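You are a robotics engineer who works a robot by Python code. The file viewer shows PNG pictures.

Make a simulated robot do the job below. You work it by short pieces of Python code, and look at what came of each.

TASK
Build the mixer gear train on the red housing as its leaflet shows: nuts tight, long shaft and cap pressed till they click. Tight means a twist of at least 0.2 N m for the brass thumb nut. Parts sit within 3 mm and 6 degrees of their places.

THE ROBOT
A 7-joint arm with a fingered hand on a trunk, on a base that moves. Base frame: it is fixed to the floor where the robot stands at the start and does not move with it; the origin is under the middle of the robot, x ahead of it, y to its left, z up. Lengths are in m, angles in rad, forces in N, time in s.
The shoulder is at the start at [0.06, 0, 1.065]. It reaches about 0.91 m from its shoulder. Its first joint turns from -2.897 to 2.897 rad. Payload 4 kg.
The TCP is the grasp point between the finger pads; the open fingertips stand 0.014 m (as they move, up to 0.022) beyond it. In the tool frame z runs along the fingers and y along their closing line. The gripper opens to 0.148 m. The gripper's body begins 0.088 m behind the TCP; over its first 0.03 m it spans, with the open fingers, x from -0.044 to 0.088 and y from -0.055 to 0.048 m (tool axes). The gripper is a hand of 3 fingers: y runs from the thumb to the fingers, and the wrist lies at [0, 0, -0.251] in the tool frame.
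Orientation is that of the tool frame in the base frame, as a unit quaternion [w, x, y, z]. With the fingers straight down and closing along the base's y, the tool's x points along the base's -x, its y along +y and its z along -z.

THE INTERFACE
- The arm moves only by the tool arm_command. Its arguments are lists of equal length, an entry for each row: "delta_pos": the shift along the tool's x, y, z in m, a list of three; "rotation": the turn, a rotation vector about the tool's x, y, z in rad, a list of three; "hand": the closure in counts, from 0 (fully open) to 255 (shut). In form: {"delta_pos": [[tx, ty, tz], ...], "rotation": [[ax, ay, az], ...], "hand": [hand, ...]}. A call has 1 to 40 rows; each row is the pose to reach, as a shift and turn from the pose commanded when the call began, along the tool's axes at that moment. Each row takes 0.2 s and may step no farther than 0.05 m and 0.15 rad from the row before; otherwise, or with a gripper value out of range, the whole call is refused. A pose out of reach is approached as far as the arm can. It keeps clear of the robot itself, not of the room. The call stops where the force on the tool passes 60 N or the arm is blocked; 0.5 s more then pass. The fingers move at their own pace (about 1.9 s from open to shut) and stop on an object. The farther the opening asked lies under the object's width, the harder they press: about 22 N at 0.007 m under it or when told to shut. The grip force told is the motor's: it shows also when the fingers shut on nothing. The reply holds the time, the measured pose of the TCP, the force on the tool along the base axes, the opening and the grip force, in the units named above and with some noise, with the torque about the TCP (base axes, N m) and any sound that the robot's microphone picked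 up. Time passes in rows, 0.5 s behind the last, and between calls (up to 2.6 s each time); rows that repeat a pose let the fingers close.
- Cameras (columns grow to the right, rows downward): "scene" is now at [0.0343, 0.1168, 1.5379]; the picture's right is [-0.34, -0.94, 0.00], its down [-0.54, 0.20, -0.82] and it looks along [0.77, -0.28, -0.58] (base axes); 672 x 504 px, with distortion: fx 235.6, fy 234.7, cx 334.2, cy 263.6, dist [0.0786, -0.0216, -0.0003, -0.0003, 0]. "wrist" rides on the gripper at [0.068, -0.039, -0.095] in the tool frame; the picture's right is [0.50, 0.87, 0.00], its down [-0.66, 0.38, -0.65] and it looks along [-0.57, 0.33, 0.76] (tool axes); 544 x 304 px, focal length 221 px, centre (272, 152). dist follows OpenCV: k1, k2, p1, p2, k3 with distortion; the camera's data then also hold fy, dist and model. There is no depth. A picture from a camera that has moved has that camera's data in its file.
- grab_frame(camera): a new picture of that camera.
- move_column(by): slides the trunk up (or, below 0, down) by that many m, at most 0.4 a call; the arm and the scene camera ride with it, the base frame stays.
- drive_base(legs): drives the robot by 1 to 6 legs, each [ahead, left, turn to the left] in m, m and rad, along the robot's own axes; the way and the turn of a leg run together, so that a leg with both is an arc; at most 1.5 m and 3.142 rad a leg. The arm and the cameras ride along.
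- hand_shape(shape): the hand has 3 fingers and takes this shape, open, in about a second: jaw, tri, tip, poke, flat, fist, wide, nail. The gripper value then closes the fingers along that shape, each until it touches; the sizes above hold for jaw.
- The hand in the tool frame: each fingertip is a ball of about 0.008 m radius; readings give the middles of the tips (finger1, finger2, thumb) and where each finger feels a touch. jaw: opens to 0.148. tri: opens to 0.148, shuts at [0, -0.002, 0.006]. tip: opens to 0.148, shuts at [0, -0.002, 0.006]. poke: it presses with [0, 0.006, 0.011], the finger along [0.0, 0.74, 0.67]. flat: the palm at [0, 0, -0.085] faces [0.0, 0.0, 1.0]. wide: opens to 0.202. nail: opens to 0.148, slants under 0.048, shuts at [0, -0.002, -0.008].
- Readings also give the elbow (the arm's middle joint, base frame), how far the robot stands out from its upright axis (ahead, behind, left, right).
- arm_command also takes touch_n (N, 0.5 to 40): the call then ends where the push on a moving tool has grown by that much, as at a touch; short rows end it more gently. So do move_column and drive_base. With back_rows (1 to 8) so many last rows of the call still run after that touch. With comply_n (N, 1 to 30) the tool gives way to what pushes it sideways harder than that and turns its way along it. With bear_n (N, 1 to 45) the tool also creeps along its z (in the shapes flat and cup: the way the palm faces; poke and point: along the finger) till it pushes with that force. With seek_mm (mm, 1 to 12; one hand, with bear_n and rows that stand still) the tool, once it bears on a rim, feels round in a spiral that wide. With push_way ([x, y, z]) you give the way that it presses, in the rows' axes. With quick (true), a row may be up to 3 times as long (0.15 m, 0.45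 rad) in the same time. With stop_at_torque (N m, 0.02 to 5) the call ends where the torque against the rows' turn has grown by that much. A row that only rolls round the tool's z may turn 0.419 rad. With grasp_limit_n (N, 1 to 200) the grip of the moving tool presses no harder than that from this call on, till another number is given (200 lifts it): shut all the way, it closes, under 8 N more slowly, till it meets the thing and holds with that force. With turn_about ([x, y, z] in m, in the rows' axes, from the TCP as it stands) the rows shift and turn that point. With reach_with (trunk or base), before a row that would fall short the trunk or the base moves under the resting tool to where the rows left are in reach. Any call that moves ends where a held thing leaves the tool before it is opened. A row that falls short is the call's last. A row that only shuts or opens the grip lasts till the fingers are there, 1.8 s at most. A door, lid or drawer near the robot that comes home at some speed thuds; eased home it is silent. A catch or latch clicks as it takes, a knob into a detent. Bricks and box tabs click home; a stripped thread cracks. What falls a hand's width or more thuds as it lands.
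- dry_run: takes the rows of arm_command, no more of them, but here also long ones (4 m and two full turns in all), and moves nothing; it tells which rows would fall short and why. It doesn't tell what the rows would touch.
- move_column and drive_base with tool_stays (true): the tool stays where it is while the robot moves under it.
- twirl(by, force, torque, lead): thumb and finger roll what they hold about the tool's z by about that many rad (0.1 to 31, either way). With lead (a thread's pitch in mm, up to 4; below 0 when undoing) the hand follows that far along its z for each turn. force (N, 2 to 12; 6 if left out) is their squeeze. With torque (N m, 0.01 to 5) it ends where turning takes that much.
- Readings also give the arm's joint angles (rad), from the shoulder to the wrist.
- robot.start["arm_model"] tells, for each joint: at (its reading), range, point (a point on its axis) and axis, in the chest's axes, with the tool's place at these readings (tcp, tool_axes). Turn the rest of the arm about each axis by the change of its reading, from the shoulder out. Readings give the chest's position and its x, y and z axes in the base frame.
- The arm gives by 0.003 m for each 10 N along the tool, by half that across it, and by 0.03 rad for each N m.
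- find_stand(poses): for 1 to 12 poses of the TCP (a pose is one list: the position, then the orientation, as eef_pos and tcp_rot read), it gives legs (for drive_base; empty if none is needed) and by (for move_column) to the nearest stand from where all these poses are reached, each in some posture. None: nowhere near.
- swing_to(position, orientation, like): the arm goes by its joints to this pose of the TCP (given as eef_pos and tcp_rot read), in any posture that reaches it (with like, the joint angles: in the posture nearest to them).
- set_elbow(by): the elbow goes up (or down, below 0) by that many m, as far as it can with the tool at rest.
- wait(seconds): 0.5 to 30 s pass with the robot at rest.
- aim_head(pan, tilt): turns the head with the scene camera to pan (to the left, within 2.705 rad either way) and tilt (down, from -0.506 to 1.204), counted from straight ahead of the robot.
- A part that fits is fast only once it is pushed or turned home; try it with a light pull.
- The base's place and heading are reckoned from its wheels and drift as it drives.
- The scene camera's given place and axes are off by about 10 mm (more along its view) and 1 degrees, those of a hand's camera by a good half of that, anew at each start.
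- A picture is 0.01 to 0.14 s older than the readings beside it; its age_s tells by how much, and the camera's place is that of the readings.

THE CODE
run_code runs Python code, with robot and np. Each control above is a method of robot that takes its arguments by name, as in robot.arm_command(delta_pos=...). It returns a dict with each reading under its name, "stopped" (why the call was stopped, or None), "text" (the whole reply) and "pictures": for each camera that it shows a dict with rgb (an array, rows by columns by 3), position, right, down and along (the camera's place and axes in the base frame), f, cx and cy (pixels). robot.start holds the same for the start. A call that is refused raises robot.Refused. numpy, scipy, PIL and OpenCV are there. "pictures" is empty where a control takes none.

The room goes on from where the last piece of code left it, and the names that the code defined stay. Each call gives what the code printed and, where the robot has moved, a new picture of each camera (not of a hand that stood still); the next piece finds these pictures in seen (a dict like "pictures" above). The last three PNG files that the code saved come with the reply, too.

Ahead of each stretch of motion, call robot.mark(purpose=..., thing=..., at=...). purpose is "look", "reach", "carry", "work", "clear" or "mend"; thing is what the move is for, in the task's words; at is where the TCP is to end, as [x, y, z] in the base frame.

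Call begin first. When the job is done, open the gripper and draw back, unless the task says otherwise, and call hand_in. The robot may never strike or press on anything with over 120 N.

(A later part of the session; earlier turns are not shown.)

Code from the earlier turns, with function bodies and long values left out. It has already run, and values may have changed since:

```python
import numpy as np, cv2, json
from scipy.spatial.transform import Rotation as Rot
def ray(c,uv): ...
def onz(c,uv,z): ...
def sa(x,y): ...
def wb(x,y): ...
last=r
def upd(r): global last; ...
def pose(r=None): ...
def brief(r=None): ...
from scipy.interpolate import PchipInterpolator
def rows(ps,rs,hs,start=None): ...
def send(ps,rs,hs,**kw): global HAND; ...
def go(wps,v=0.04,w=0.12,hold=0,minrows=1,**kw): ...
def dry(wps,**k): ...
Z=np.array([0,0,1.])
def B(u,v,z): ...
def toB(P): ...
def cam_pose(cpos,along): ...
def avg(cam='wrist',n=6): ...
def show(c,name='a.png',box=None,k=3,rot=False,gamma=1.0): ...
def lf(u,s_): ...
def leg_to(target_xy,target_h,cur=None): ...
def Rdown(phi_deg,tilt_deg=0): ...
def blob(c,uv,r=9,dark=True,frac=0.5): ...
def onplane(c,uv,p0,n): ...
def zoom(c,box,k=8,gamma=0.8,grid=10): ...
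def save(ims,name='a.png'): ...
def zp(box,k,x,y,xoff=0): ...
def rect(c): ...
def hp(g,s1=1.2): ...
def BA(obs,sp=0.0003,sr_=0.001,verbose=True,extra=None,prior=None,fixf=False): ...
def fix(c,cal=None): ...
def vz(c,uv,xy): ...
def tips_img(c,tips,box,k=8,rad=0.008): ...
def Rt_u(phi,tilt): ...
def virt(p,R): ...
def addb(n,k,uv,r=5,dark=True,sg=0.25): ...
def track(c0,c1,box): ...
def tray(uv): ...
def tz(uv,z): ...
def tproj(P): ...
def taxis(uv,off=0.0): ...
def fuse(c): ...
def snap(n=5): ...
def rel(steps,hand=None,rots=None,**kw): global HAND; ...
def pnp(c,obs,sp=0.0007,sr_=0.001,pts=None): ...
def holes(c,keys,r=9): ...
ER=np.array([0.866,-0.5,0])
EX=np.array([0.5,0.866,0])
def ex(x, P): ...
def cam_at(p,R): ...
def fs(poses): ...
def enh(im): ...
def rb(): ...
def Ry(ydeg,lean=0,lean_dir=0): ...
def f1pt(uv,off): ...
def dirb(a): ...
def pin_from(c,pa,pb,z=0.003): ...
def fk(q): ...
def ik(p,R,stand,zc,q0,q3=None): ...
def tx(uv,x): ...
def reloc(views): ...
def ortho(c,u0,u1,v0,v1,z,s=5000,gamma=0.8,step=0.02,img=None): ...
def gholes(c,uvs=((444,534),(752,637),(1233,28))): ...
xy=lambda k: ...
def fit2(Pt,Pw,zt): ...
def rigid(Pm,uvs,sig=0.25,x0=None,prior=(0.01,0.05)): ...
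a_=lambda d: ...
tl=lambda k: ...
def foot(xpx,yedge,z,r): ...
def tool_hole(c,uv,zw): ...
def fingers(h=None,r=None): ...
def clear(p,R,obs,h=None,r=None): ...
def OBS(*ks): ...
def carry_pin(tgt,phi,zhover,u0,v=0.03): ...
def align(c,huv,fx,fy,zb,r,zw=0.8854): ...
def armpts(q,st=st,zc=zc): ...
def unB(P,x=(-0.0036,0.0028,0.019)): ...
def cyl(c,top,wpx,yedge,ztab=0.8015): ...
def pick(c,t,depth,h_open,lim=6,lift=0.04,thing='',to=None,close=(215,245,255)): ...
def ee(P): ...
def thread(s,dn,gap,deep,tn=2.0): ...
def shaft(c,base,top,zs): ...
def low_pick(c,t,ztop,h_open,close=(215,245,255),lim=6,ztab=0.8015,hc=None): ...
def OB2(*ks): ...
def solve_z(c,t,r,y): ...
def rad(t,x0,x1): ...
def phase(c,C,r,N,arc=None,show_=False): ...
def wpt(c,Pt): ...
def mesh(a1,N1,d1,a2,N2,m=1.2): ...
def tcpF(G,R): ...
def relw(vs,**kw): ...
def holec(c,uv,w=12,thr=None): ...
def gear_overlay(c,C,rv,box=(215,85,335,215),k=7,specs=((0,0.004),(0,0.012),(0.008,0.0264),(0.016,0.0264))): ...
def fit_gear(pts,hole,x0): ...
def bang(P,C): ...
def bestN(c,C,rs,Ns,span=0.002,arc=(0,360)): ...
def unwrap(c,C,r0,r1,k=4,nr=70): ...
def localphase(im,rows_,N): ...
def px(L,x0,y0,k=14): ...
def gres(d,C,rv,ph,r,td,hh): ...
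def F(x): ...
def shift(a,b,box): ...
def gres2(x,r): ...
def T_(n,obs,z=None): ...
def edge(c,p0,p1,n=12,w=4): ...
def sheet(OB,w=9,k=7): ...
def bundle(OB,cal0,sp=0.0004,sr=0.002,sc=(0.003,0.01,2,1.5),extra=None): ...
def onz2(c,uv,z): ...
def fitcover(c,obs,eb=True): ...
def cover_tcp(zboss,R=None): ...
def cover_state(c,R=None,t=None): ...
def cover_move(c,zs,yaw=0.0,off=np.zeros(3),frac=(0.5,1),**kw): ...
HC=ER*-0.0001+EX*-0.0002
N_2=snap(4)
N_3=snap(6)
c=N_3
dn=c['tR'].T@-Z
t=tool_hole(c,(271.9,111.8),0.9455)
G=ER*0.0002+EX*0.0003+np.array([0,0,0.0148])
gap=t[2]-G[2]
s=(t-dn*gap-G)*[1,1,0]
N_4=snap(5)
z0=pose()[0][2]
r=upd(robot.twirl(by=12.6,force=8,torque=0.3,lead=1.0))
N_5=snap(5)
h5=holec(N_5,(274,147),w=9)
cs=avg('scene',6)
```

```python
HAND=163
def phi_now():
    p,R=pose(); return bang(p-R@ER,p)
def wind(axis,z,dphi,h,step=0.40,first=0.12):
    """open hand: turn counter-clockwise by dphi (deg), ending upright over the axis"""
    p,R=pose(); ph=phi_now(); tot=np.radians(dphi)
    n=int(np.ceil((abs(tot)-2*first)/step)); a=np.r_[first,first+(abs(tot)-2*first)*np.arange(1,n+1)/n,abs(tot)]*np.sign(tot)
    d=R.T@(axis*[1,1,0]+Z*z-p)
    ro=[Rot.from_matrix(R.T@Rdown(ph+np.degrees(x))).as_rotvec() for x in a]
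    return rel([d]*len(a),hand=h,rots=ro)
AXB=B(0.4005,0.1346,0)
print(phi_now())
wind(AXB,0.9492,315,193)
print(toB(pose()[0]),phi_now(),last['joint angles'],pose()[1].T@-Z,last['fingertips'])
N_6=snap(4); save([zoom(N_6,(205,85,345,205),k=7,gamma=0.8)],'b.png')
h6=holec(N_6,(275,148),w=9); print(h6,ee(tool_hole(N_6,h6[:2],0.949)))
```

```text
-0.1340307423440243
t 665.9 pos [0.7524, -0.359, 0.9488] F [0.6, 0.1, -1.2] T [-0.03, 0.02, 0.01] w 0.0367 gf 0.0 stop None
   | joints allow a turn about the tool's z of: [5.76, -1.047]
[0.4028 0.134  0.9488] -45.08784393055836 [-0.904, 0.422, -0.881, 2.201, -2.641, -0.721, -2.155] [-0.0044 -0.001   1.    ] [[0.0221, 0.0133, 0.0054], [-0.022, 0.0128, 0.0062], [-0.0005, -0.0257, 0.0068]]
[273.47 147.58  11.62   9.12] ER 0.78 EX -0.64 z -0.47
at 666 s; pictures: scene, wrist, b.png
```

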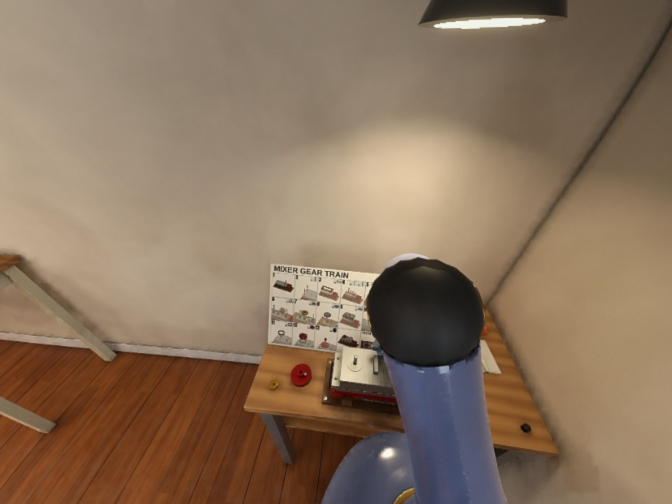

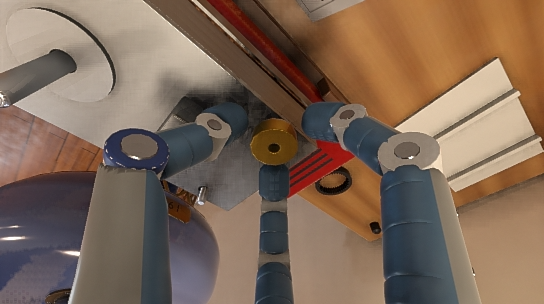

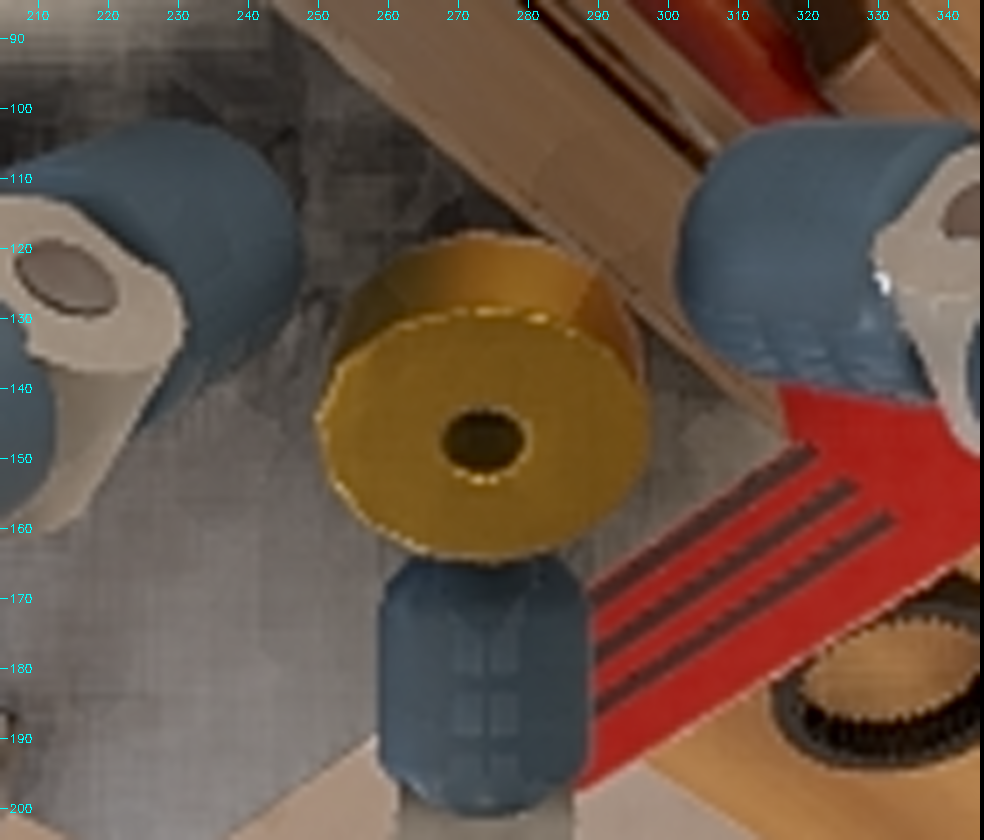

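```python
s=ER*0.0005+EX*-0.0005
rel([s*0.6,s,s],hand=[215,245,255],grasp_limit_n=14)
print(last['fingertips'])
def turn(tot,step=0.2,lead=0.0012,torque=0.3,**kw):
    n=int(np.ceil((tot-0.08)/step)); a=np.r_[0.08,0.08+(tot-0.08)*np.arange(1,n+1)/n]; ph=phi_now()
    r=rel([[0,0,x/2/np.pi*lead] for x in a],rots=[[0,0,x] for x in a],stop_at_torque=torque,**kw)
    print('turned',(ph-phi_now())%360,'z',pose()[0][2],last['fingertips']); return r
turn(5.5)
N_7=snap(4); save([zoom(N_7,(205,85,345,205),k=7,gamma=0.8)],'b.png'); print(holec(N_7,(275,148),w=9))
```

```text
t 667.5 pos [0.7498, -0.3574, 0.9503] F [0.0, -0.2, 0.0] T [0.01, 0.0, 0.04] w 0.0246 gf 13.8 stop None
   | touch: [[0.0105, 0.006, 0.0053], [-0.0109, 0.0067, 0.0053], [0.0012, -0.0128, 0.0053]]
   | joints allow a turn about the tool's z of: [5.76, -1.047]
[[0.0149, 0.0093, 0.0055], [-0.016, 0.0084, 0.0049], [-0.0003, -0.0181, 0.0041]]
t 673.7 pos [0.7492, -0.3585, 0.9486] F [1.0, -1.5, -0.4] T [-0.01, 0.0, 0.0] w 0.0251 gf 14.3 stop None
   | touch: [[0.0111, 0.0076, 0.0044], [-0.0105, 0.0081, 0.0047], [-0.0001, -0.0132, 0.0048]]
   | joints allow a turn about the tool's z of: [0.349, -6.283]
turned 315.24365127877275 z 0.9486 [[0.0149, 0.0093, 0.0055], [-0.016, 0.0084, 0.0049], [-0.0003, -0.0181, 0.0041]]
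[275.05 148.68  11.25   8.62]
at 674 s; pictures: scene, wrist, b.png
```

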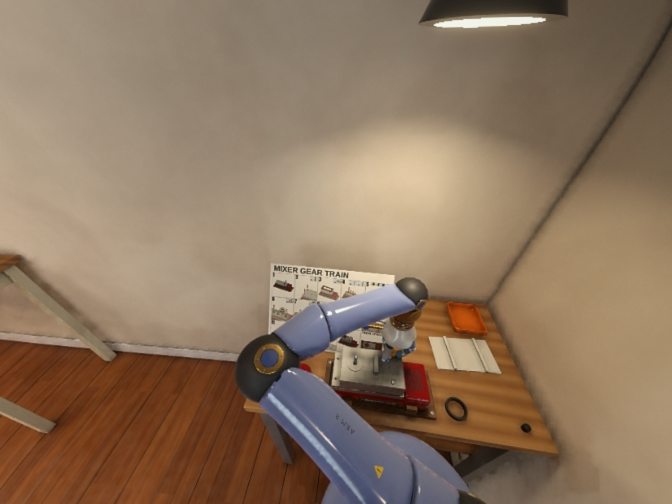

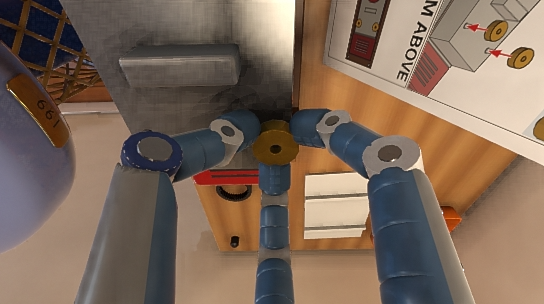

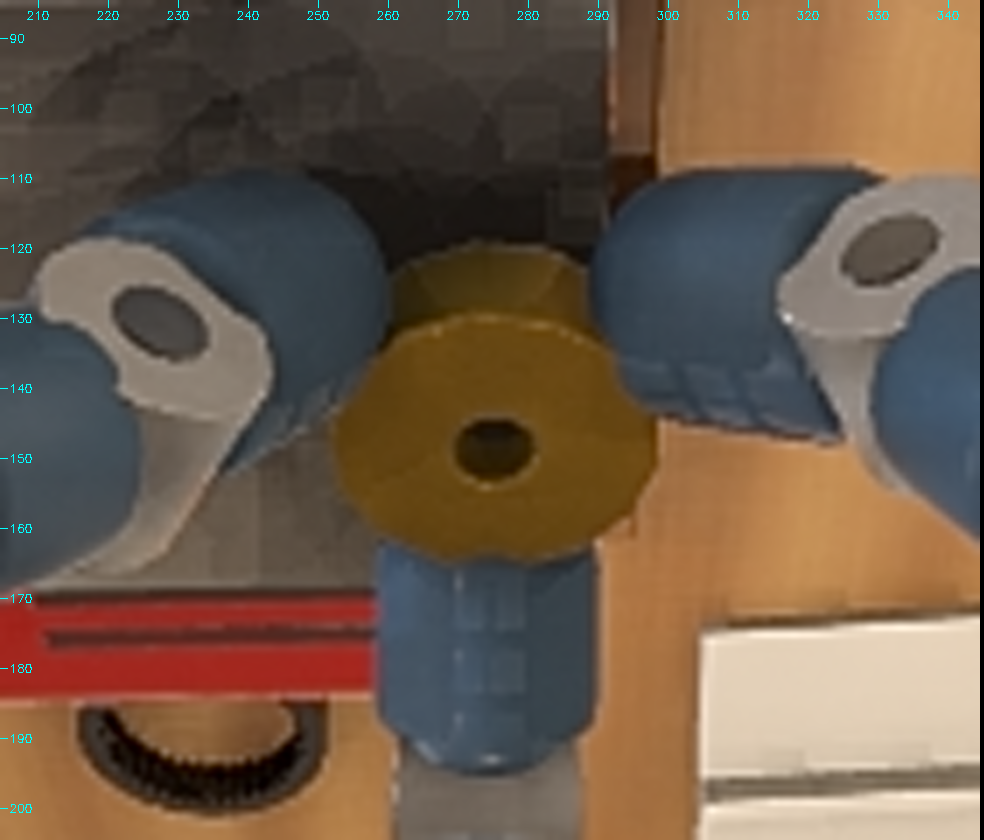

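```python
save([zoom(N_5,(110,30,310,200),k=3.5 and 3,gamma=0.8),zoom(N_7,(110,30,310,200),k=3,gamma=0.8)],'a.png')
for c_,hh in ((N_4,(274.9,148.65)),(N_5,(274.07,146.99)),(N_6,(273.47,147.58)),(N_7,(275.05,148.68))):
    # height at which the ray passes nearest to the stud's axis
    o,v=ray(fix(c_),hh); A=B(0.4005,0.1345,0); k=((A-o)[:2]@v[:2])/(v[:2]@v[:2]); P=o+v*k
    print(np.round(toB(c_['tp']),4),np.round(c_['tR'].T@-Z,4),'top',np.round(toB(P),4))
for c_,p0_,p1_ in ((N_5,(200,164.3),(262,164.8)),(N_7,(212,168.7),(255,168.3))):
    e_=edge(c_,p0_,p1_,n=5,w=2); print(np.round(e_.mean(0),2),toB(onz(fix(c_),e_.mean(0),0.9318)))
```

```text
[0.4007 0.134  0.9508] [0.0011 0.001  1.    ] top [0.4005 0.1338 0.951 ]
[0.3998 0.1351 0.9507] [0.0117 0.0052 0.9999] top [0.4005 0.1348 0.9489]
[0.4022 0.1342 0.9485] [-0.0046 -0.0003  1.    ] top [0.4007 0.1347 0.9497]
[0.4    0.1338 0.9485] [-0.0083 -0.0001  1.    ] top [0.4005 0.134  0.9484]
[231.   165.06] [0.4331 0.1036 0.9318]
[233.5  168.85] [0.4336 0.1045 0.9318]
at 674 s; pictures: a.png
```

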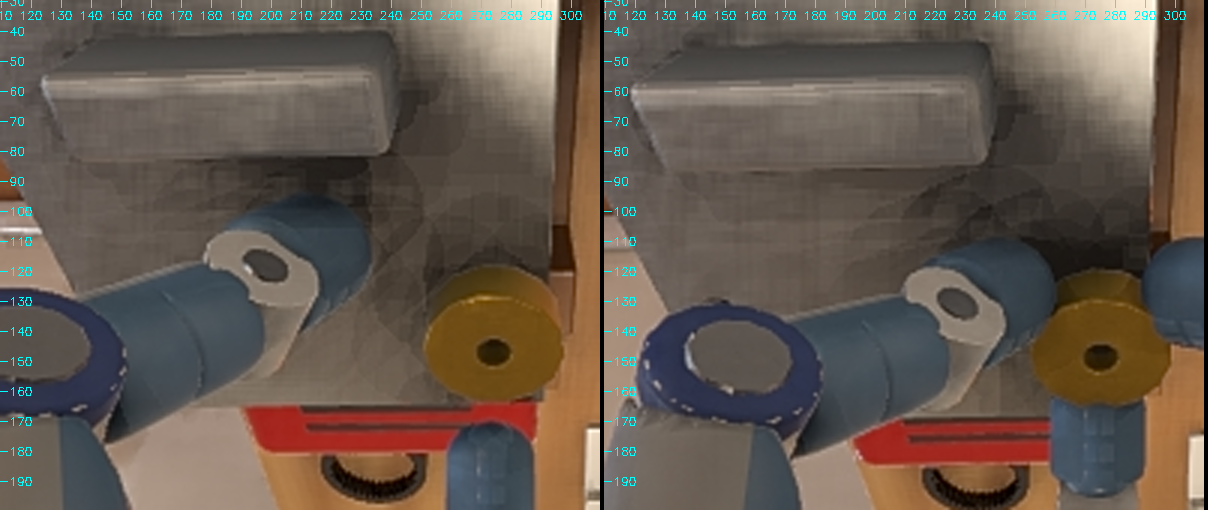

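```python
def wind2(axis,z,dphi,h=193,step=0.40,first=0.12,lim=14):
    p,R=pose(); ph=phi_now(); tot=np.radians(dphi)
    n=int(np.ceil((tot-2*first)/step)); a=np.r_[0,first,first+(tot-2*first)*np.arange(1,n+1)/n,tot,tot,tot,tot]
    d=R.T@(axis*[1,1,0]+Z*z-p)
    ro=[np.zeros(3)]+[Rot.from_matrix(R.T@Rdown(ph+np.degrees(x))).as_rotvec() for x in a[1:]]
    return rel([d*0]+[d]*(len(a)-1),hand=[h]*(len(a)-3)+[215,245,255],rots=ro,grasp_limit_n=lim)
wind2(AXB,0.9487,335)
print(toB(pose()[0]),phi_now(),last['joint angles'],pose()[1].T@-Z,last['fingertips'])
allow=last['joints allow a turn about the tool\'s z of'][0]
turn(min(5.85,allow-0.1),lead=0.001)
N_8=snap(4); save([zoom(N_8,(205,85,345,205),k=7,gamma=0.8)],'b.png'); print(holec(N_8,(275,148),w=9))
```

```text
t 679.6 pos [0.7506, -0.3574, 0.9478] F [-0.3, -0.9, 0.4] T [0.0, 0.01, 0.0] w 0.0251 gf 10.3 stop None
   | mean force: [-0.52, -0.66, 0.12]
   | touch: [[0.0109, 0.0046, 0.0053], [-0.0118, 0.0061, 0.0056], [-0.0001, -0.0125, 0.0055]]
   | joints allow a turn about the tool's z of: [6.109, -0.698]
[0.4005 0.1347 0.9478] -25.455264510144058 [-0.881, 0.419, -0.848, 2.19, -2.674, -0.723, -2.461] [ 0.0048 -0.0067  1.    ] [[0.0149, 0.0093, 0.0055], [-0.0164, 0.0099, 0.0057], [-0.0002, -0.019, 0.005]]
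t 686.0 pos [0.7508, -0.3559, 0.9466] F [-0.2, 1.9, -0.3] T [-0.01, 0.04, 0.04] w 0.0245 gf 14.0 stop None
   | touch: [[0.0117, 0.0041, 0.0047], [-0.0119, 0.0035, 0.0052], [0.0004, -0.0136, 0.0048]]
   | joints allow a turn about the tool's z of: [0.349, -6.283]
turned 335.19309211105616 z 0.9466 [[0.0139, 0.0081, 0.0047], [-0.0163, 0.0085, 0.0053], [-0.0002, -0.019, 0.005]]
[270.81 148.51  11.     8.  ]
at 686 s; pictures: scene, wrist, b.png
```

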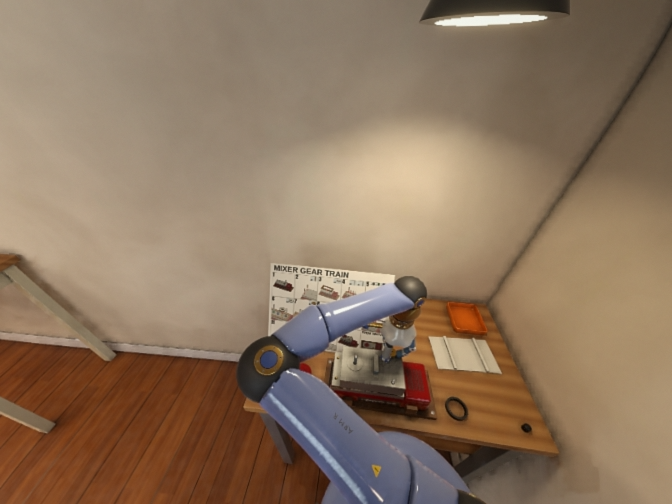

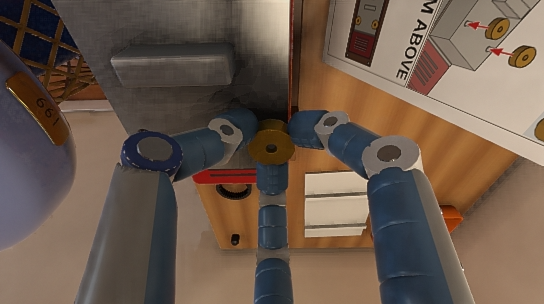

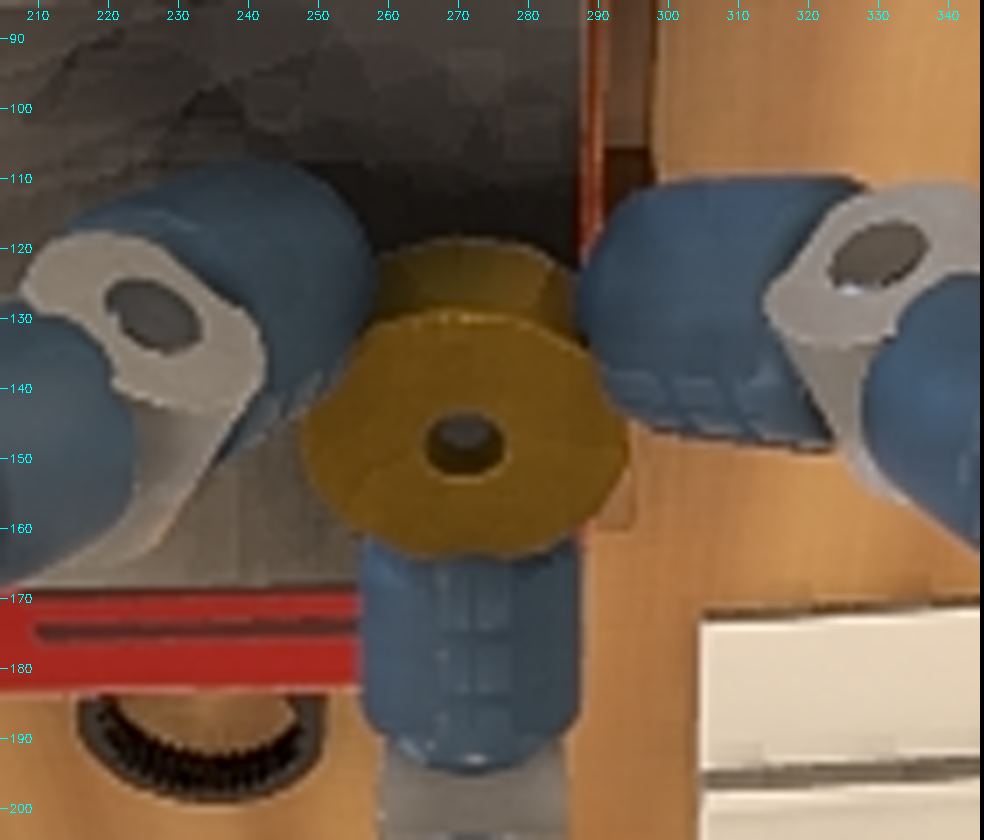

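```python
wind2(AXB,0.9484,335)
print(toB(pose()[0]),phi_now(),pose()[1].T@-Z,last['fingertips'])
allow=last['joints allow a turn about the tool\'s z of'][0]
turn(min(5.85,allow-0.1),step=0.16,lead=0.0006)
N_9=snap(4); save([zoom(N_9,(205,85,345,205),k=7,gamma=0.8)],'b.png'); print(holec(N_9,(275,148),w=9))
```

```text
t 692.6 pos [0.7508, -0.358, 0.9484] F [-2.1, 1.4, -0.5] T [0.0, 0.02, -0.02] w 0.0267 gf 10.0 stop None
   | mean force: [-0.97, 0.56, 0.09]
   | touch: [[0.0104, 0.0071, 0.0051], [-0.0112, 0.0069, 0.0038], [-0.0012, -0.0139, 0.0054]]
   | joints allow a turn about the tool's z of: [6.109, -0.698]
[0.4009 0.1342 0.9484] -25.77742368026487 [-0.0043  0.0011  1.    ] [[0.0155, 0.0092, 0.0045], [-0.0162, 0.0096, 0.0041], [-0.0002, -0.019, 0.005]]
t 701.4 pos [0.7518, -0.3603, 0.9549] F [1.4, -5.5, 13.3] T [-0.01, 0.15, 0.29] w 0.0226 gf 13.1 stop None
   | touch: [[0.0166, 0.0022, 0.0102], [-0.0073, 0.0075, 0.0129], [0.0023, -0.0132, 0.01]]
   | joints allow a turn about the tool's z of: [0.349, -6.283]
turned 334.870997746968 z 0.9549 [[0.0184, 0.0018, 0.0038], [-0.0093, 0.0098, 0.0031], [-0.0003, -0.0129, 0.003]]
[274.84 146.53  19.    15.5 ]
at 701 s; pictures: scene, wrist, b.png
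```

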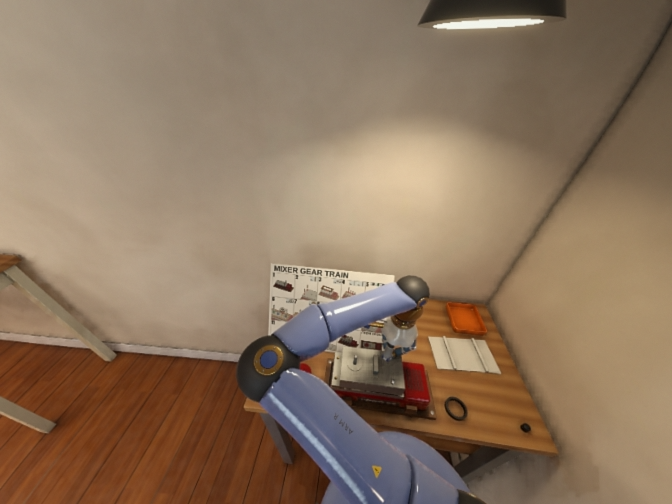

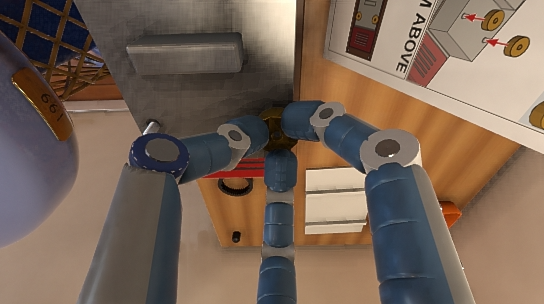

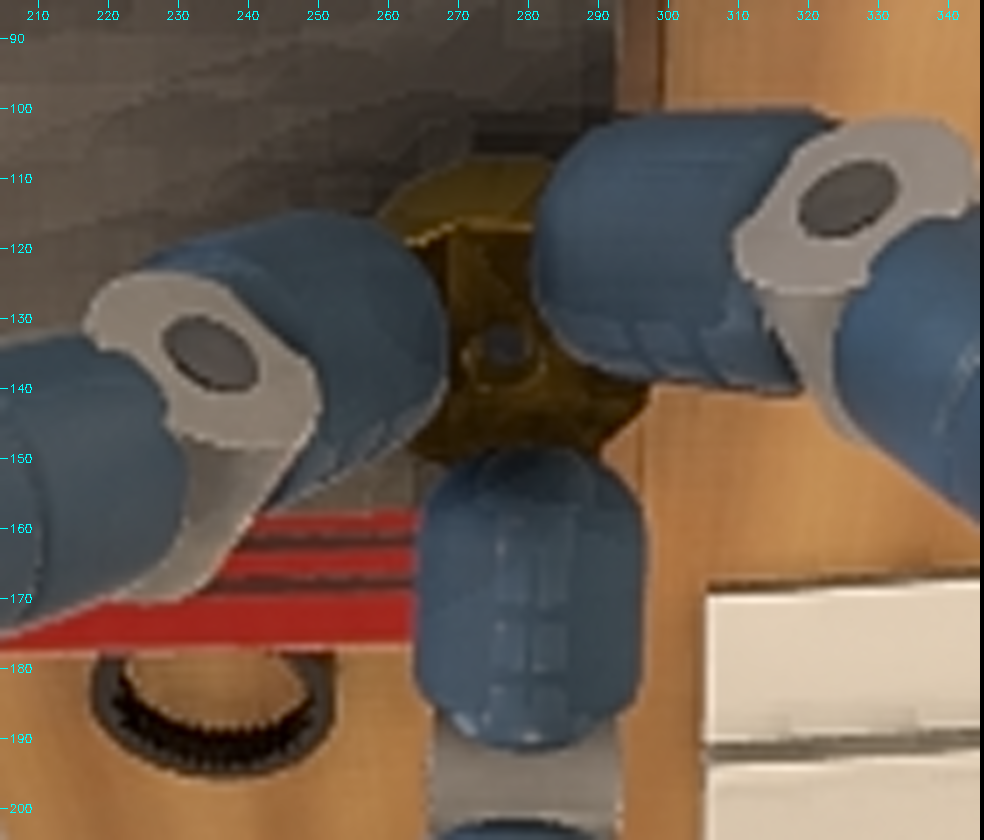

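```python
for i in range(2):
    upd(robot.wait(seconds=0.5)); print(last['torque'],last['mean force'],last['gripper_force'],last.get('touch'),last['eef_pos'])
print(last['text'])
```

```text
[-0.05, 0.19, 0.28] [0.79, -5.09, 13.65] 14.1 [[0.0163, 0.0009, 0.0111], [-0.0078, 0.0082, 0.0117], [0.0025, -0.0129, 0.0101]] [0.7518, -0.3603, 0.9549]
[-0.04, 0.17, 0.27] [0.77, -4.85, 13.58] 13.8 [[0.0167, 0.0023, 0.0109], [-0.0079, 0.0076, 0.0122], [0.0023, -0.0129, 0.0102]] [0.7518, -0.3603, 0.9549]
t: 702.4
eef_pos: [0.7518, -0.3603, 0.9549]
tcp_rot: [-0.001, 0.469, 0.883, 0.002]
ft_force: [0.1, -4.7, 13.2]
mean force: [0.77, -4.85, 13.58]
torque: [-0.04, 0.17, 0.27]
gripper_width: 0.0226
gripper_force: 13.8
shape: tip
fingertips: [[0.0184, 0.0018, 0.0038], [-0.0093, 0.0098, 0.0031], [-0.0003, -0.0129, 0.003]]
touch: [[0.0167, 0.0023, 0.0109], [-0.0079, 0.0076, 0.0122], [0.0023, -0.0129, 0.0102]]
joint angles: [-1.239, 1.297, -1.684, 2.196, -1.855, -1.499, 2.712]
elbow: [0.4375, -0.4467, 1.2205]
trunk travel left (down, up): [-0.558, 0.032]
robot x, y, heading: [0.6168, -0.7558, 1.126]
stands out: [0.468, 0.333, 0.369, 0.327]
chest position: [0.6189, -0.7553, 1.1224]
chest axes: [[0.4291, 0.9033, 0.001], [-0.9033, 0.4291, 0.0002], [-0.0002, -0.001, 1.0]]
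head pan, tilt: [0.148, 0.698]
at 702 s; pictures: scene, wrist
```

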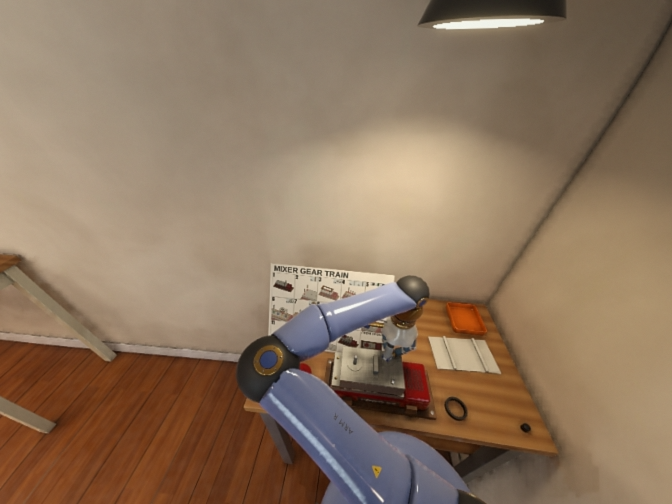

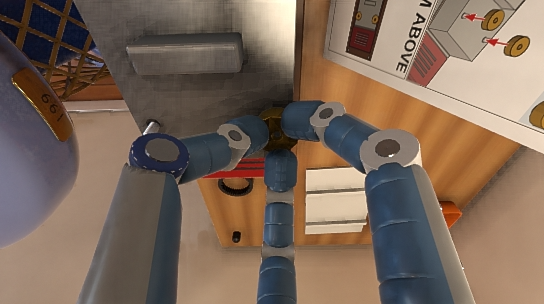

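```python
def plan2(wps,v=0.04,w=0.25,ph0=None,p0=None):
    """wps: (pos, phi in deg (unwrapped), hand); upright rows whose turns are pure rolls"""
    p0=pose()[0] if p0 is None else p0; ph0=phi_now() if ph0 is None else ph0
    P=np.array([p0]+[w_[0] for w_ in wps]);A=np.array([ph0]+[w_[1] for w_ in wps],float);Hh=np.array([HAND]+[w_[2] for w_ in wps],float)
    d=np.maximum.reduce([np.linalg.norm(np.diff(P,axis=0),axis=1)/v,abs(np.radians(np.diff(A)))/w,abs(np.diff(Hh))/28,np.full(len(wps),1e-3)])
    T=np.r_[0,np.cumsum(d)];fp=PchipInterpolator(T,P);fa=PchipInterpolator(T,A);n=int(np.ceil(T[-1]+1))
    while True:
        wt=np.ones(n)
        if n>=4: wt[0]=wt[-1]=0.45
        ts=np.minimum(np.cumsum(wt)/wt.sum()*T[-1],T[-1]);ps=fp(ts);a=fa(ts);da=abs(np.radians(np.diff(np.r_[ph0,a])))
        if np.linalg.norm(np.diff(np.vstack([p0,ps]),axis=0),axis=1).max()<0.049 and da[0]<0.13 and da.max()<0.4: break
        n+=1
    return list(ps),[Rdown(x) for x in a],list(np.interp(ts,T,Hh))
def go2(wps,v=0.04,w=0.25,ph0=None,**kw):
    ps,rs,hs=plan2(wps,v,w,ph0); r=send(ps,rs,hs,**kw); print(toB(pose()[0]),round(phi_now(),1),last['joint angles']); return r
def dry2(wps,v=0.04,w=0.25,ph0=None):
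    ps,rs,hs=plan2(wps,v,w,ph0); print(len(ps),'rows'); r=robot.dry_run(**rows(ps[:40],rs[:40],hs[:40])); print(r['text'])
robot.mark(purpose='clear',thing='brass thumb nut',at=list(map(float,pose()[0]+Z*0.02)))
rel([[0,0,-0.005],[0,0,-0.012],[0,0,-0.025]],hand=[200,186,186])
print(toB(pose()[0]),phi_now())
N_10=snap(4); save([zoom(N_10,(205,65,345,185),k=7,gamma=0.8)],'b.png')
N1=B(0.051,0.051,0.8158)
wp=[(B(0.37,0.125,1.005),25,186),(B(0.24,0.09,1.005),80,186),(B(0.09,0.056,0.93),155,186),(N1*[1,1,0]+Z*0.86,180,184)]
dry2(wp)
```

```text
t 703.9 pos [0.7504, -0.3584, 0.973] F [0.9, 0.7, 0.0] T [0.01, -0.02, 0.01] w 0.0399 gf 0.0 stop None
   | joints allow a turn about the tool's z of: [0.349, -6.283]
[0.4007 0.1337 0.973 ] -0.9049231366437166
14 rows
would fall short: row 14 (row 14: joint 7 at its end (1 is at the shoulder); short by 0.012 m and 3.857 rad; another posture of the arm reaches the last pose; with reach_with the robot looks for a place from which the rows are in reach)
fingertips at the last pose, as now bent (base frame): [[0.401, -0.312, 0.855], [0.374, -0.273, 0.856], [0.422, -0.268, 0.856]]
at 704 s; pictures: scene, wrist, b.png
```

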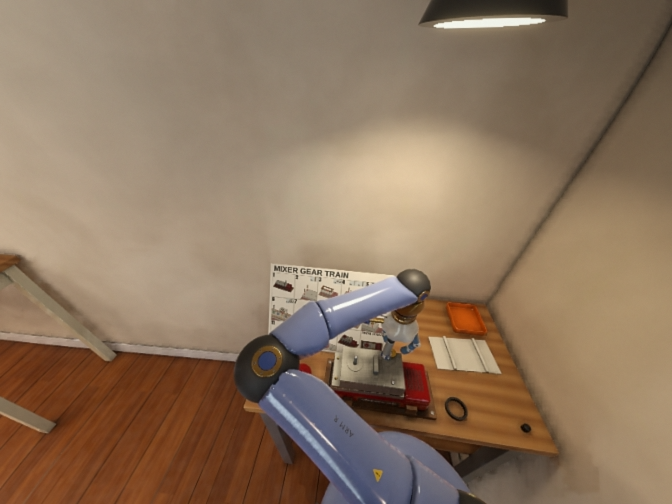

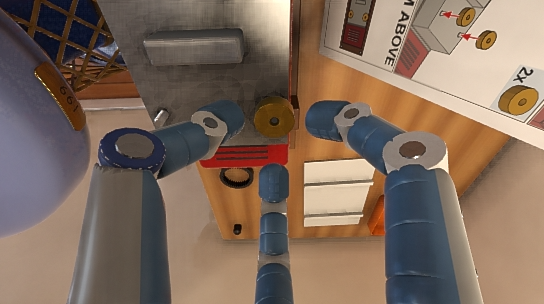

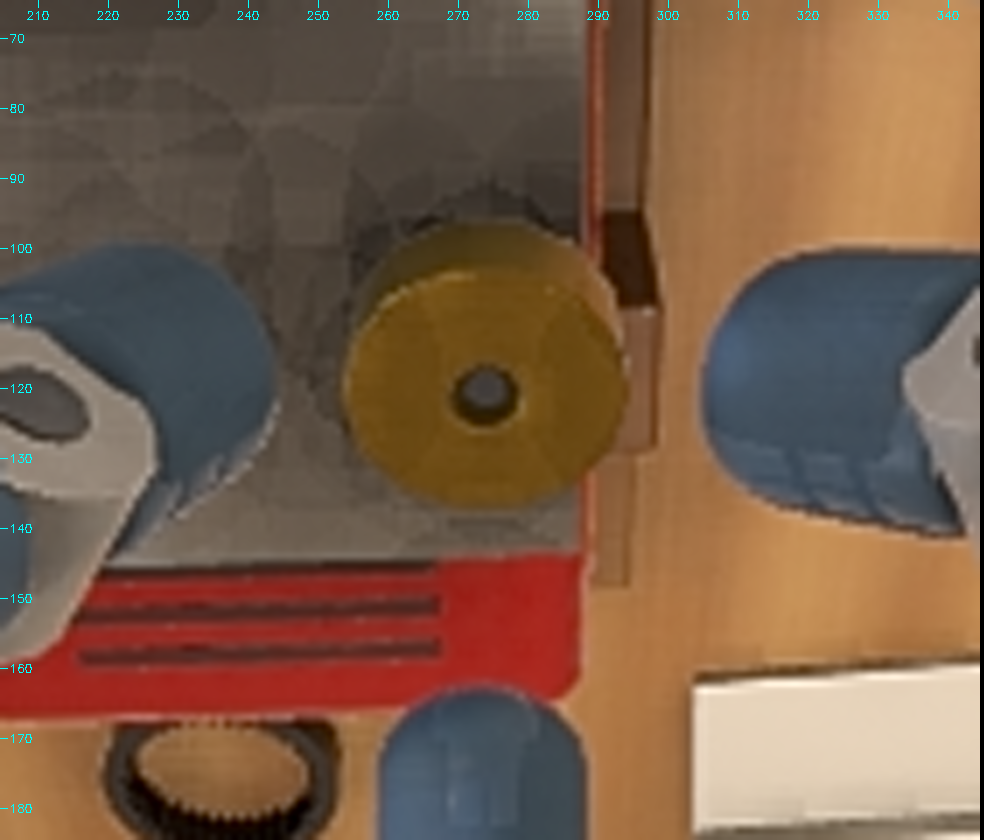

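```python
def rows(ps,rs,hs,start=None):
    p0,R0=start or pose();ro=[];prev=np.zeros(3)
    for R in rs:
        v=Rot.from_matrix(R0.T@R).as_rotvec();n=np.linalg.norm(v)
        if n>1e-6: v=min([v*(1+k*2*np.pi/n) for k in (-1,0,1)],key=lambda w_:np.linalg.norm(w_-prev))
        ro.append(v.tolist());prev=v
    return dict(delta_pos=[(R0.T@(p-p0)).tolist() for p in ps],rotation=ro,hand=[int(round(h)) for h in hs])
dry2(wp)
ps,rs,hs=plan2(wp)
for p_ in ps: print(np.round(toB(p_),3),end=' ')
```

```text
14 rows
every row is in reach
fingertips at the last pose, as now bent (base frame): [[0.401, -0.312, 0.855], [0.374, -0.273, 0.856], [0.422, -0.268, 0.856]]
[0.395 0.132 0.984] [0.378 0.127 1.003] [0.353 0.12  1.005] [0.32  0.111 1.005] [0.282 0.101 1.005] [0.246 0.092 1.005] [0.215 0.084 1.003] [0.184 0.076 0.993] [0.154 0.069 0.979] [0.126 0.063 0.96 ] [0.1   0.058 0.94 ] [0.078 0.054 0.915] [0.059 0.052 0.878] [0.051 0.051 0.86 ]
at 704 s; pictures: scene, wrist
```

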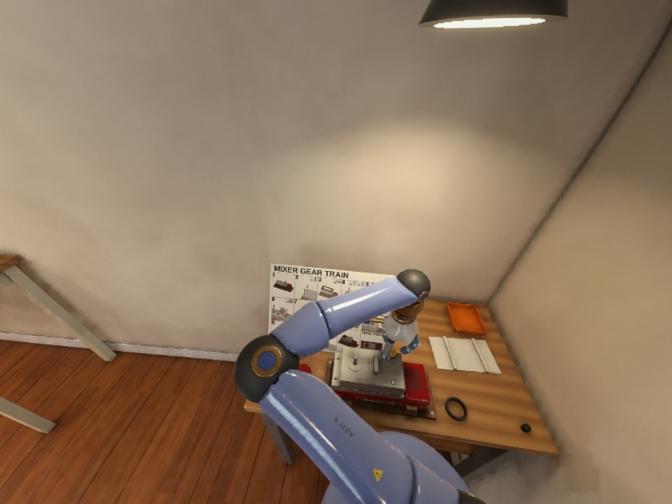

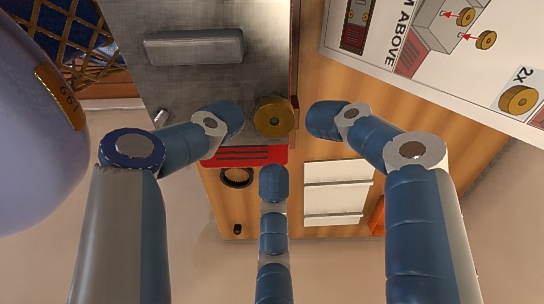

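```python
robot.mark(purpose='reach',thing='brass thumb nut',at=list(map(float,N1)))
go2(wp,v=0.038,ph0=phi_now())
M_1=snap(5); show(M_1,'a.png',k=2,gamma=0.8); save([zoom(M_1,(235,70,315,140),k=10,gamma=0.8)],'b.png'); print(last['fingertips'],toB(last['elbow']))
```

```text
Traceback (most recent call last):
  File "code291", line 2, in <module>
    go2(wp,v=0.038,ph0=phi_now())
    ~~~^^^^^^^^^^^^^^^^^^^^^^^^^^
  File "code289", line 15, in go2
    ps,rs,hs=plan2(wps,v,w,ph0); r=send(ps,rs,hs,**kw); print(toB(pose()[0]),round(phi_now(),1),last['joint angles']); return r
                                   ~~~~^^^^^^^^^^^^^^^
  File "code5", line 46, in send
    r=upd(robot.arm_command(**rows(ps[:40],rs[:40],hs[:40]),**kw)); HAND=int(round(hs[:40][-1]))
          ~~~~~~~~~~~~~~~~~^^^^^^^^^^^^^^^^^^^^^^^^^^^^^^^^^^^^^^
Refused: row 2 steps farther than a row can; nothing moved
at 704 s; pictures: scene, wrist
```

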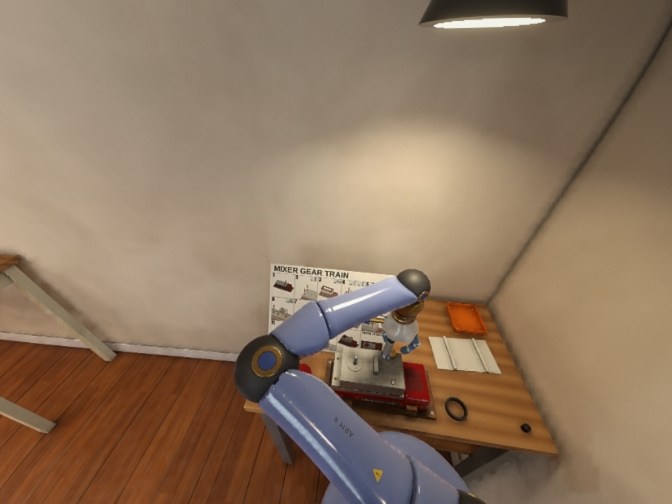

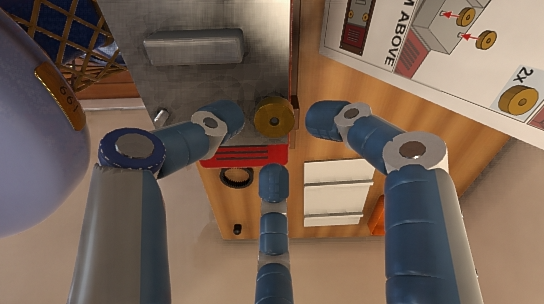

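```python
go2(wp,v=0.038,w=0.135,ph0=phi_now())
M_1=snap(5); show(M_1,'a.png',k=2,gamma=0.8); save([zoom(M_1,(235,70,315,140),k=10,gamma=0.8)],'b.png'); print(last['fingertips'],toB(last['elbow']))
```

```text
t 709.5 pos [0.4009, -0.2848, 0.8604] F [0.7, -0.5, -0.3] T [0.03, 0.0, 0.01] w 0.0406 gf 0.0 stop None
   | joints allow a turn about the tool's z of: [2.269, -4.189]
[0.0533 0.0508 0.8604] -179.8 [-1.758, 1.225, -1.213, 1.747, -1.868, -1.175, 0.651]
[[0.025, 0.0139, 0.0068], [-0.0248, 0.0142, 0.0053], [-0.0004, -0.0277, 0.0052]] [ 0.1273 -0.2461  1.2235]
at 709 s; pictures: scene, wrist, a.png, b.png
```

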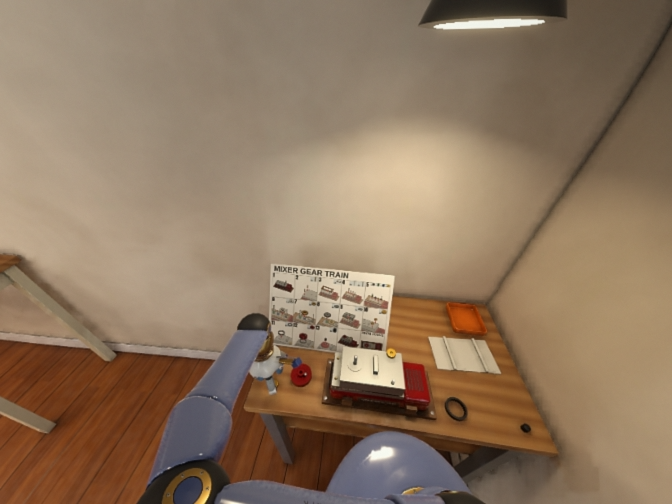

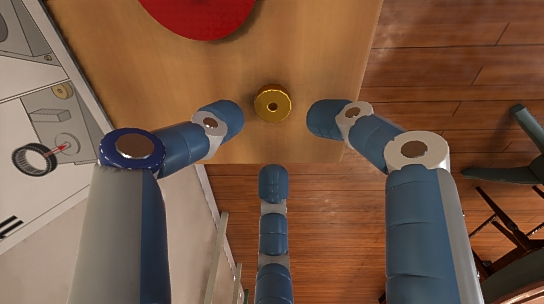

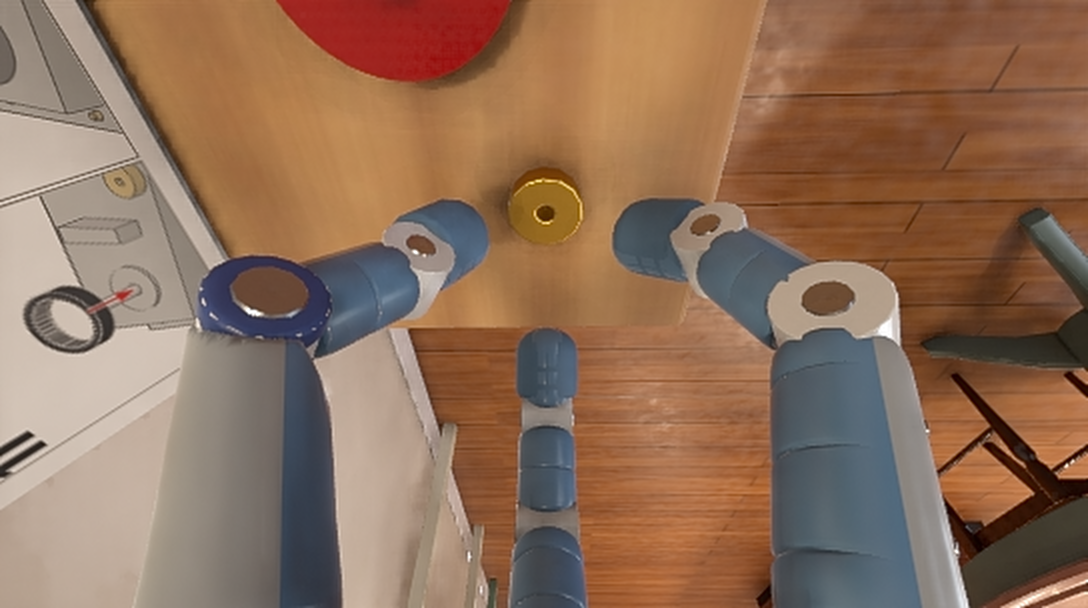

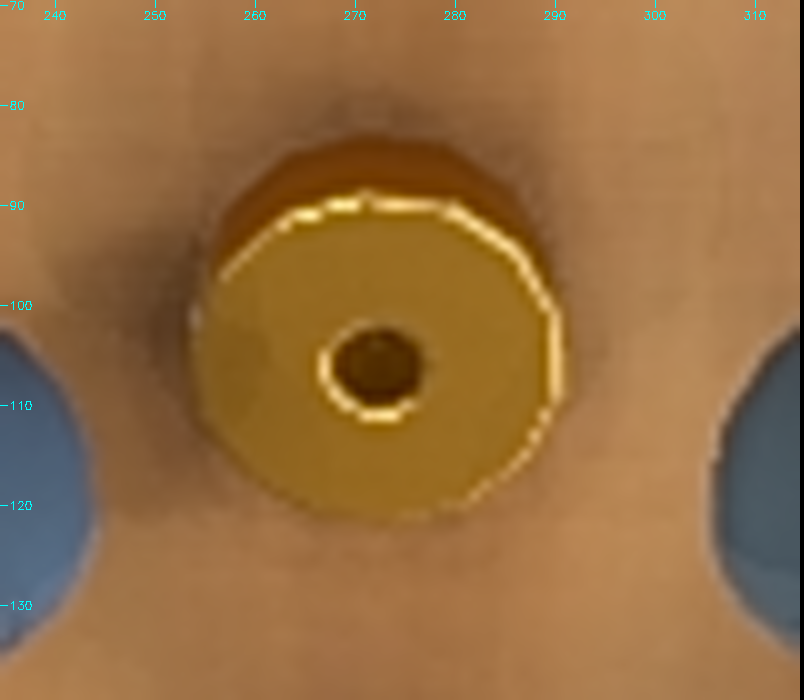

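```python
c=M_1; t=tool_hole(c,(272.3,106.2),0.8158); print(ee(t),np.linalg.norm(tool_hole(c,(253.6,105),0.8158)-tool_hole(c,(291,105),0.8158)),toB(wpt(c,t)))
dn=c['tR'].T@-Z; s=t-dn*0.0012-HC; sx=s*[1,1,0]; sz=s-sx
rel([sx*0.5+sz*0.18,sx+sz*0.45,sx+sz*0.72,sx+sz*0.91,s,s,s,s],hand=[184,184,186,188,190,215,245,255],grasp_limit_n=9)
print(toB(pose()[0]),last['fingertips'])
M_2=snap(4); save([zoom(M_2,(215,95,335,195),k=8,gamma=0.8)],'b.png')
p0=pose()[0]; AXF=B(0.4030,0.0560,0)
wp=[(p0+Z*0.04,190,255),(B(0.12,0.052,0.945),220,255),(B(0.25,0.05,1.0),270,255),(B(0.36,0.053,0.998),312,255),(AXF+Z*0.985,330,255)]
dry2(wp,w=0.135,ph0=phi_now()%360)
```

```text
ER 1.78 EX -1.34 z 44.56 0.02674858490514308 [0.0538 0.0522 0.8158]
t 712.6 pos [0.4012, -0.2829, 0.8179] F [-0.1, -0.6, -0.7] T [-0.04, 0.01, -0.04] w 0.0236 gf 9.0 stop None
   | mean force: [0.09, 0.08, -0.12]
   | touch: [[0.0108, 0.0079, 0.0053], [-0.0122, 0.0064, 0.0046], [-0.0017, -0.0119, 0.0052]]
   | joints allow a turn about the tool's z of: [2.269, -4.189]
[0.0527 0.0527 0.8179] [[0.0166, 0.0084, 0.0049], [-0.0161, 0.0087, 0.005], [0.0004, -0.0187, 0.0047]]
21 rows
every row is in reach
fingertips at the last pose, as now bent (base frame): [[0.727, -0.414, 0.98], [0.73, -0.446, 0.98], [0.701, -0.432, 0.98]]
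at 713 s; pictures: scene, wrist, b.png
```

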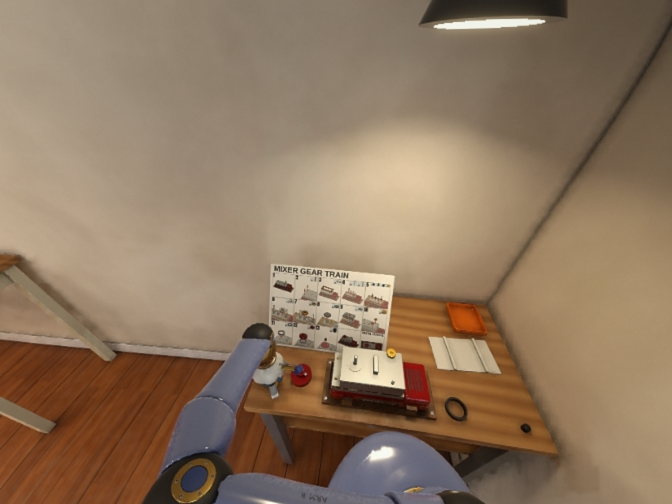

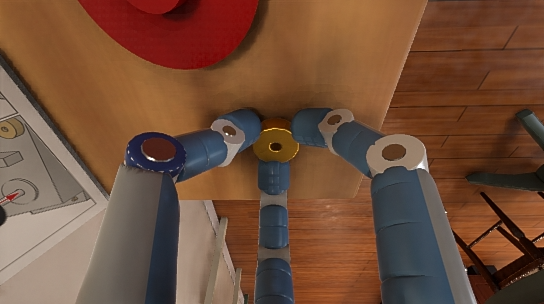

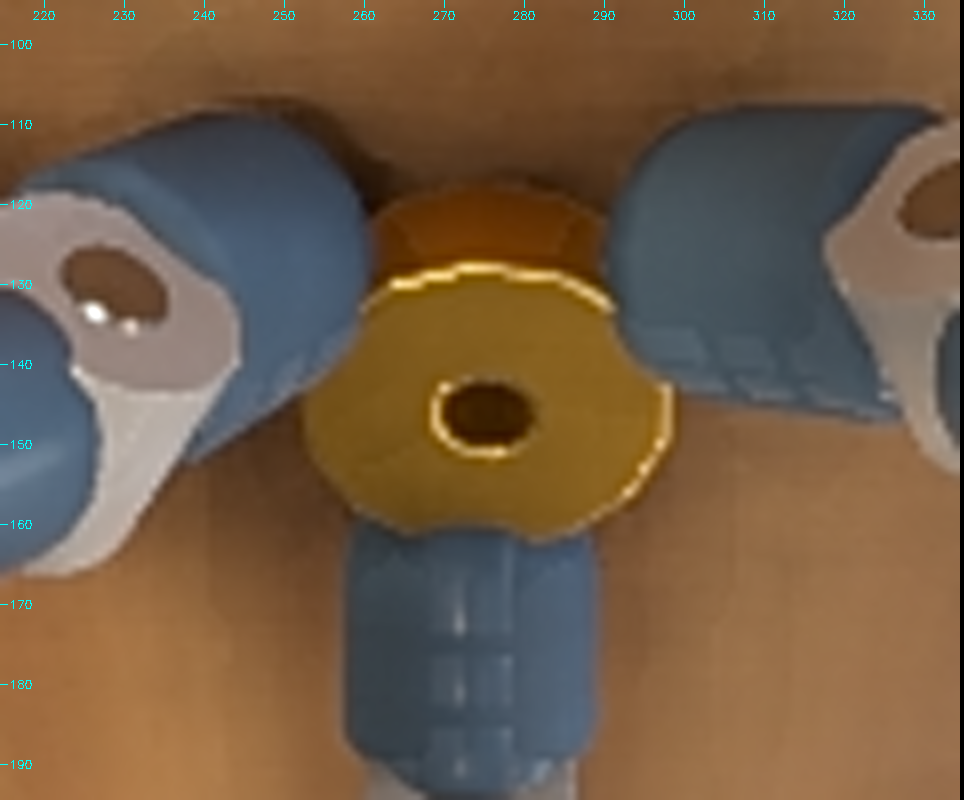

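```python
robot.mark(purpose='carry',thing='brass thumb nut',at=list(map(float,AXF+Z*0.951)))
go2(wp,v=0.035,w=0.135,ph0=phi_now()%360)
print(last['fingertips'],last['joints allow a turn about the tool\'s z of'])
M_3=snap(6); show(M_3,'a.png',k=2,gamma=0.8); save([zoom(M_3,(235,85,315,175),k=10,gamma=0.8)],'b.png')
```

```text
t 717.2 pos [0.72, -0.431, 0.9833] F [-0.1, 0.3, -0.5] T [0.03, -0.02, 0.04] w 0.0242 gf 9.7 stop None
   | touch: [[0.0107, 0.0085, 0.0047], [-0.0118, 0.0063, 0.0045], [0.0003, -0.0126, 0.0052]]
   | joints allow a turn about the tool's z of: [6.283, -0.698]
[0.4043 0.055  0.9833] -29.9 [-1.613, 0.396, -1.609, 2.424, -2.58, -0.817, -2.503]
[[0.016, 0.0098, 0.0053], [-0.0161, 0.0087, 0.005], [0.0004, -0.0187, 0.0047]] [6.283, -0.698]
at 717 s; pictures: scene, wrist, a.png, b.png
```

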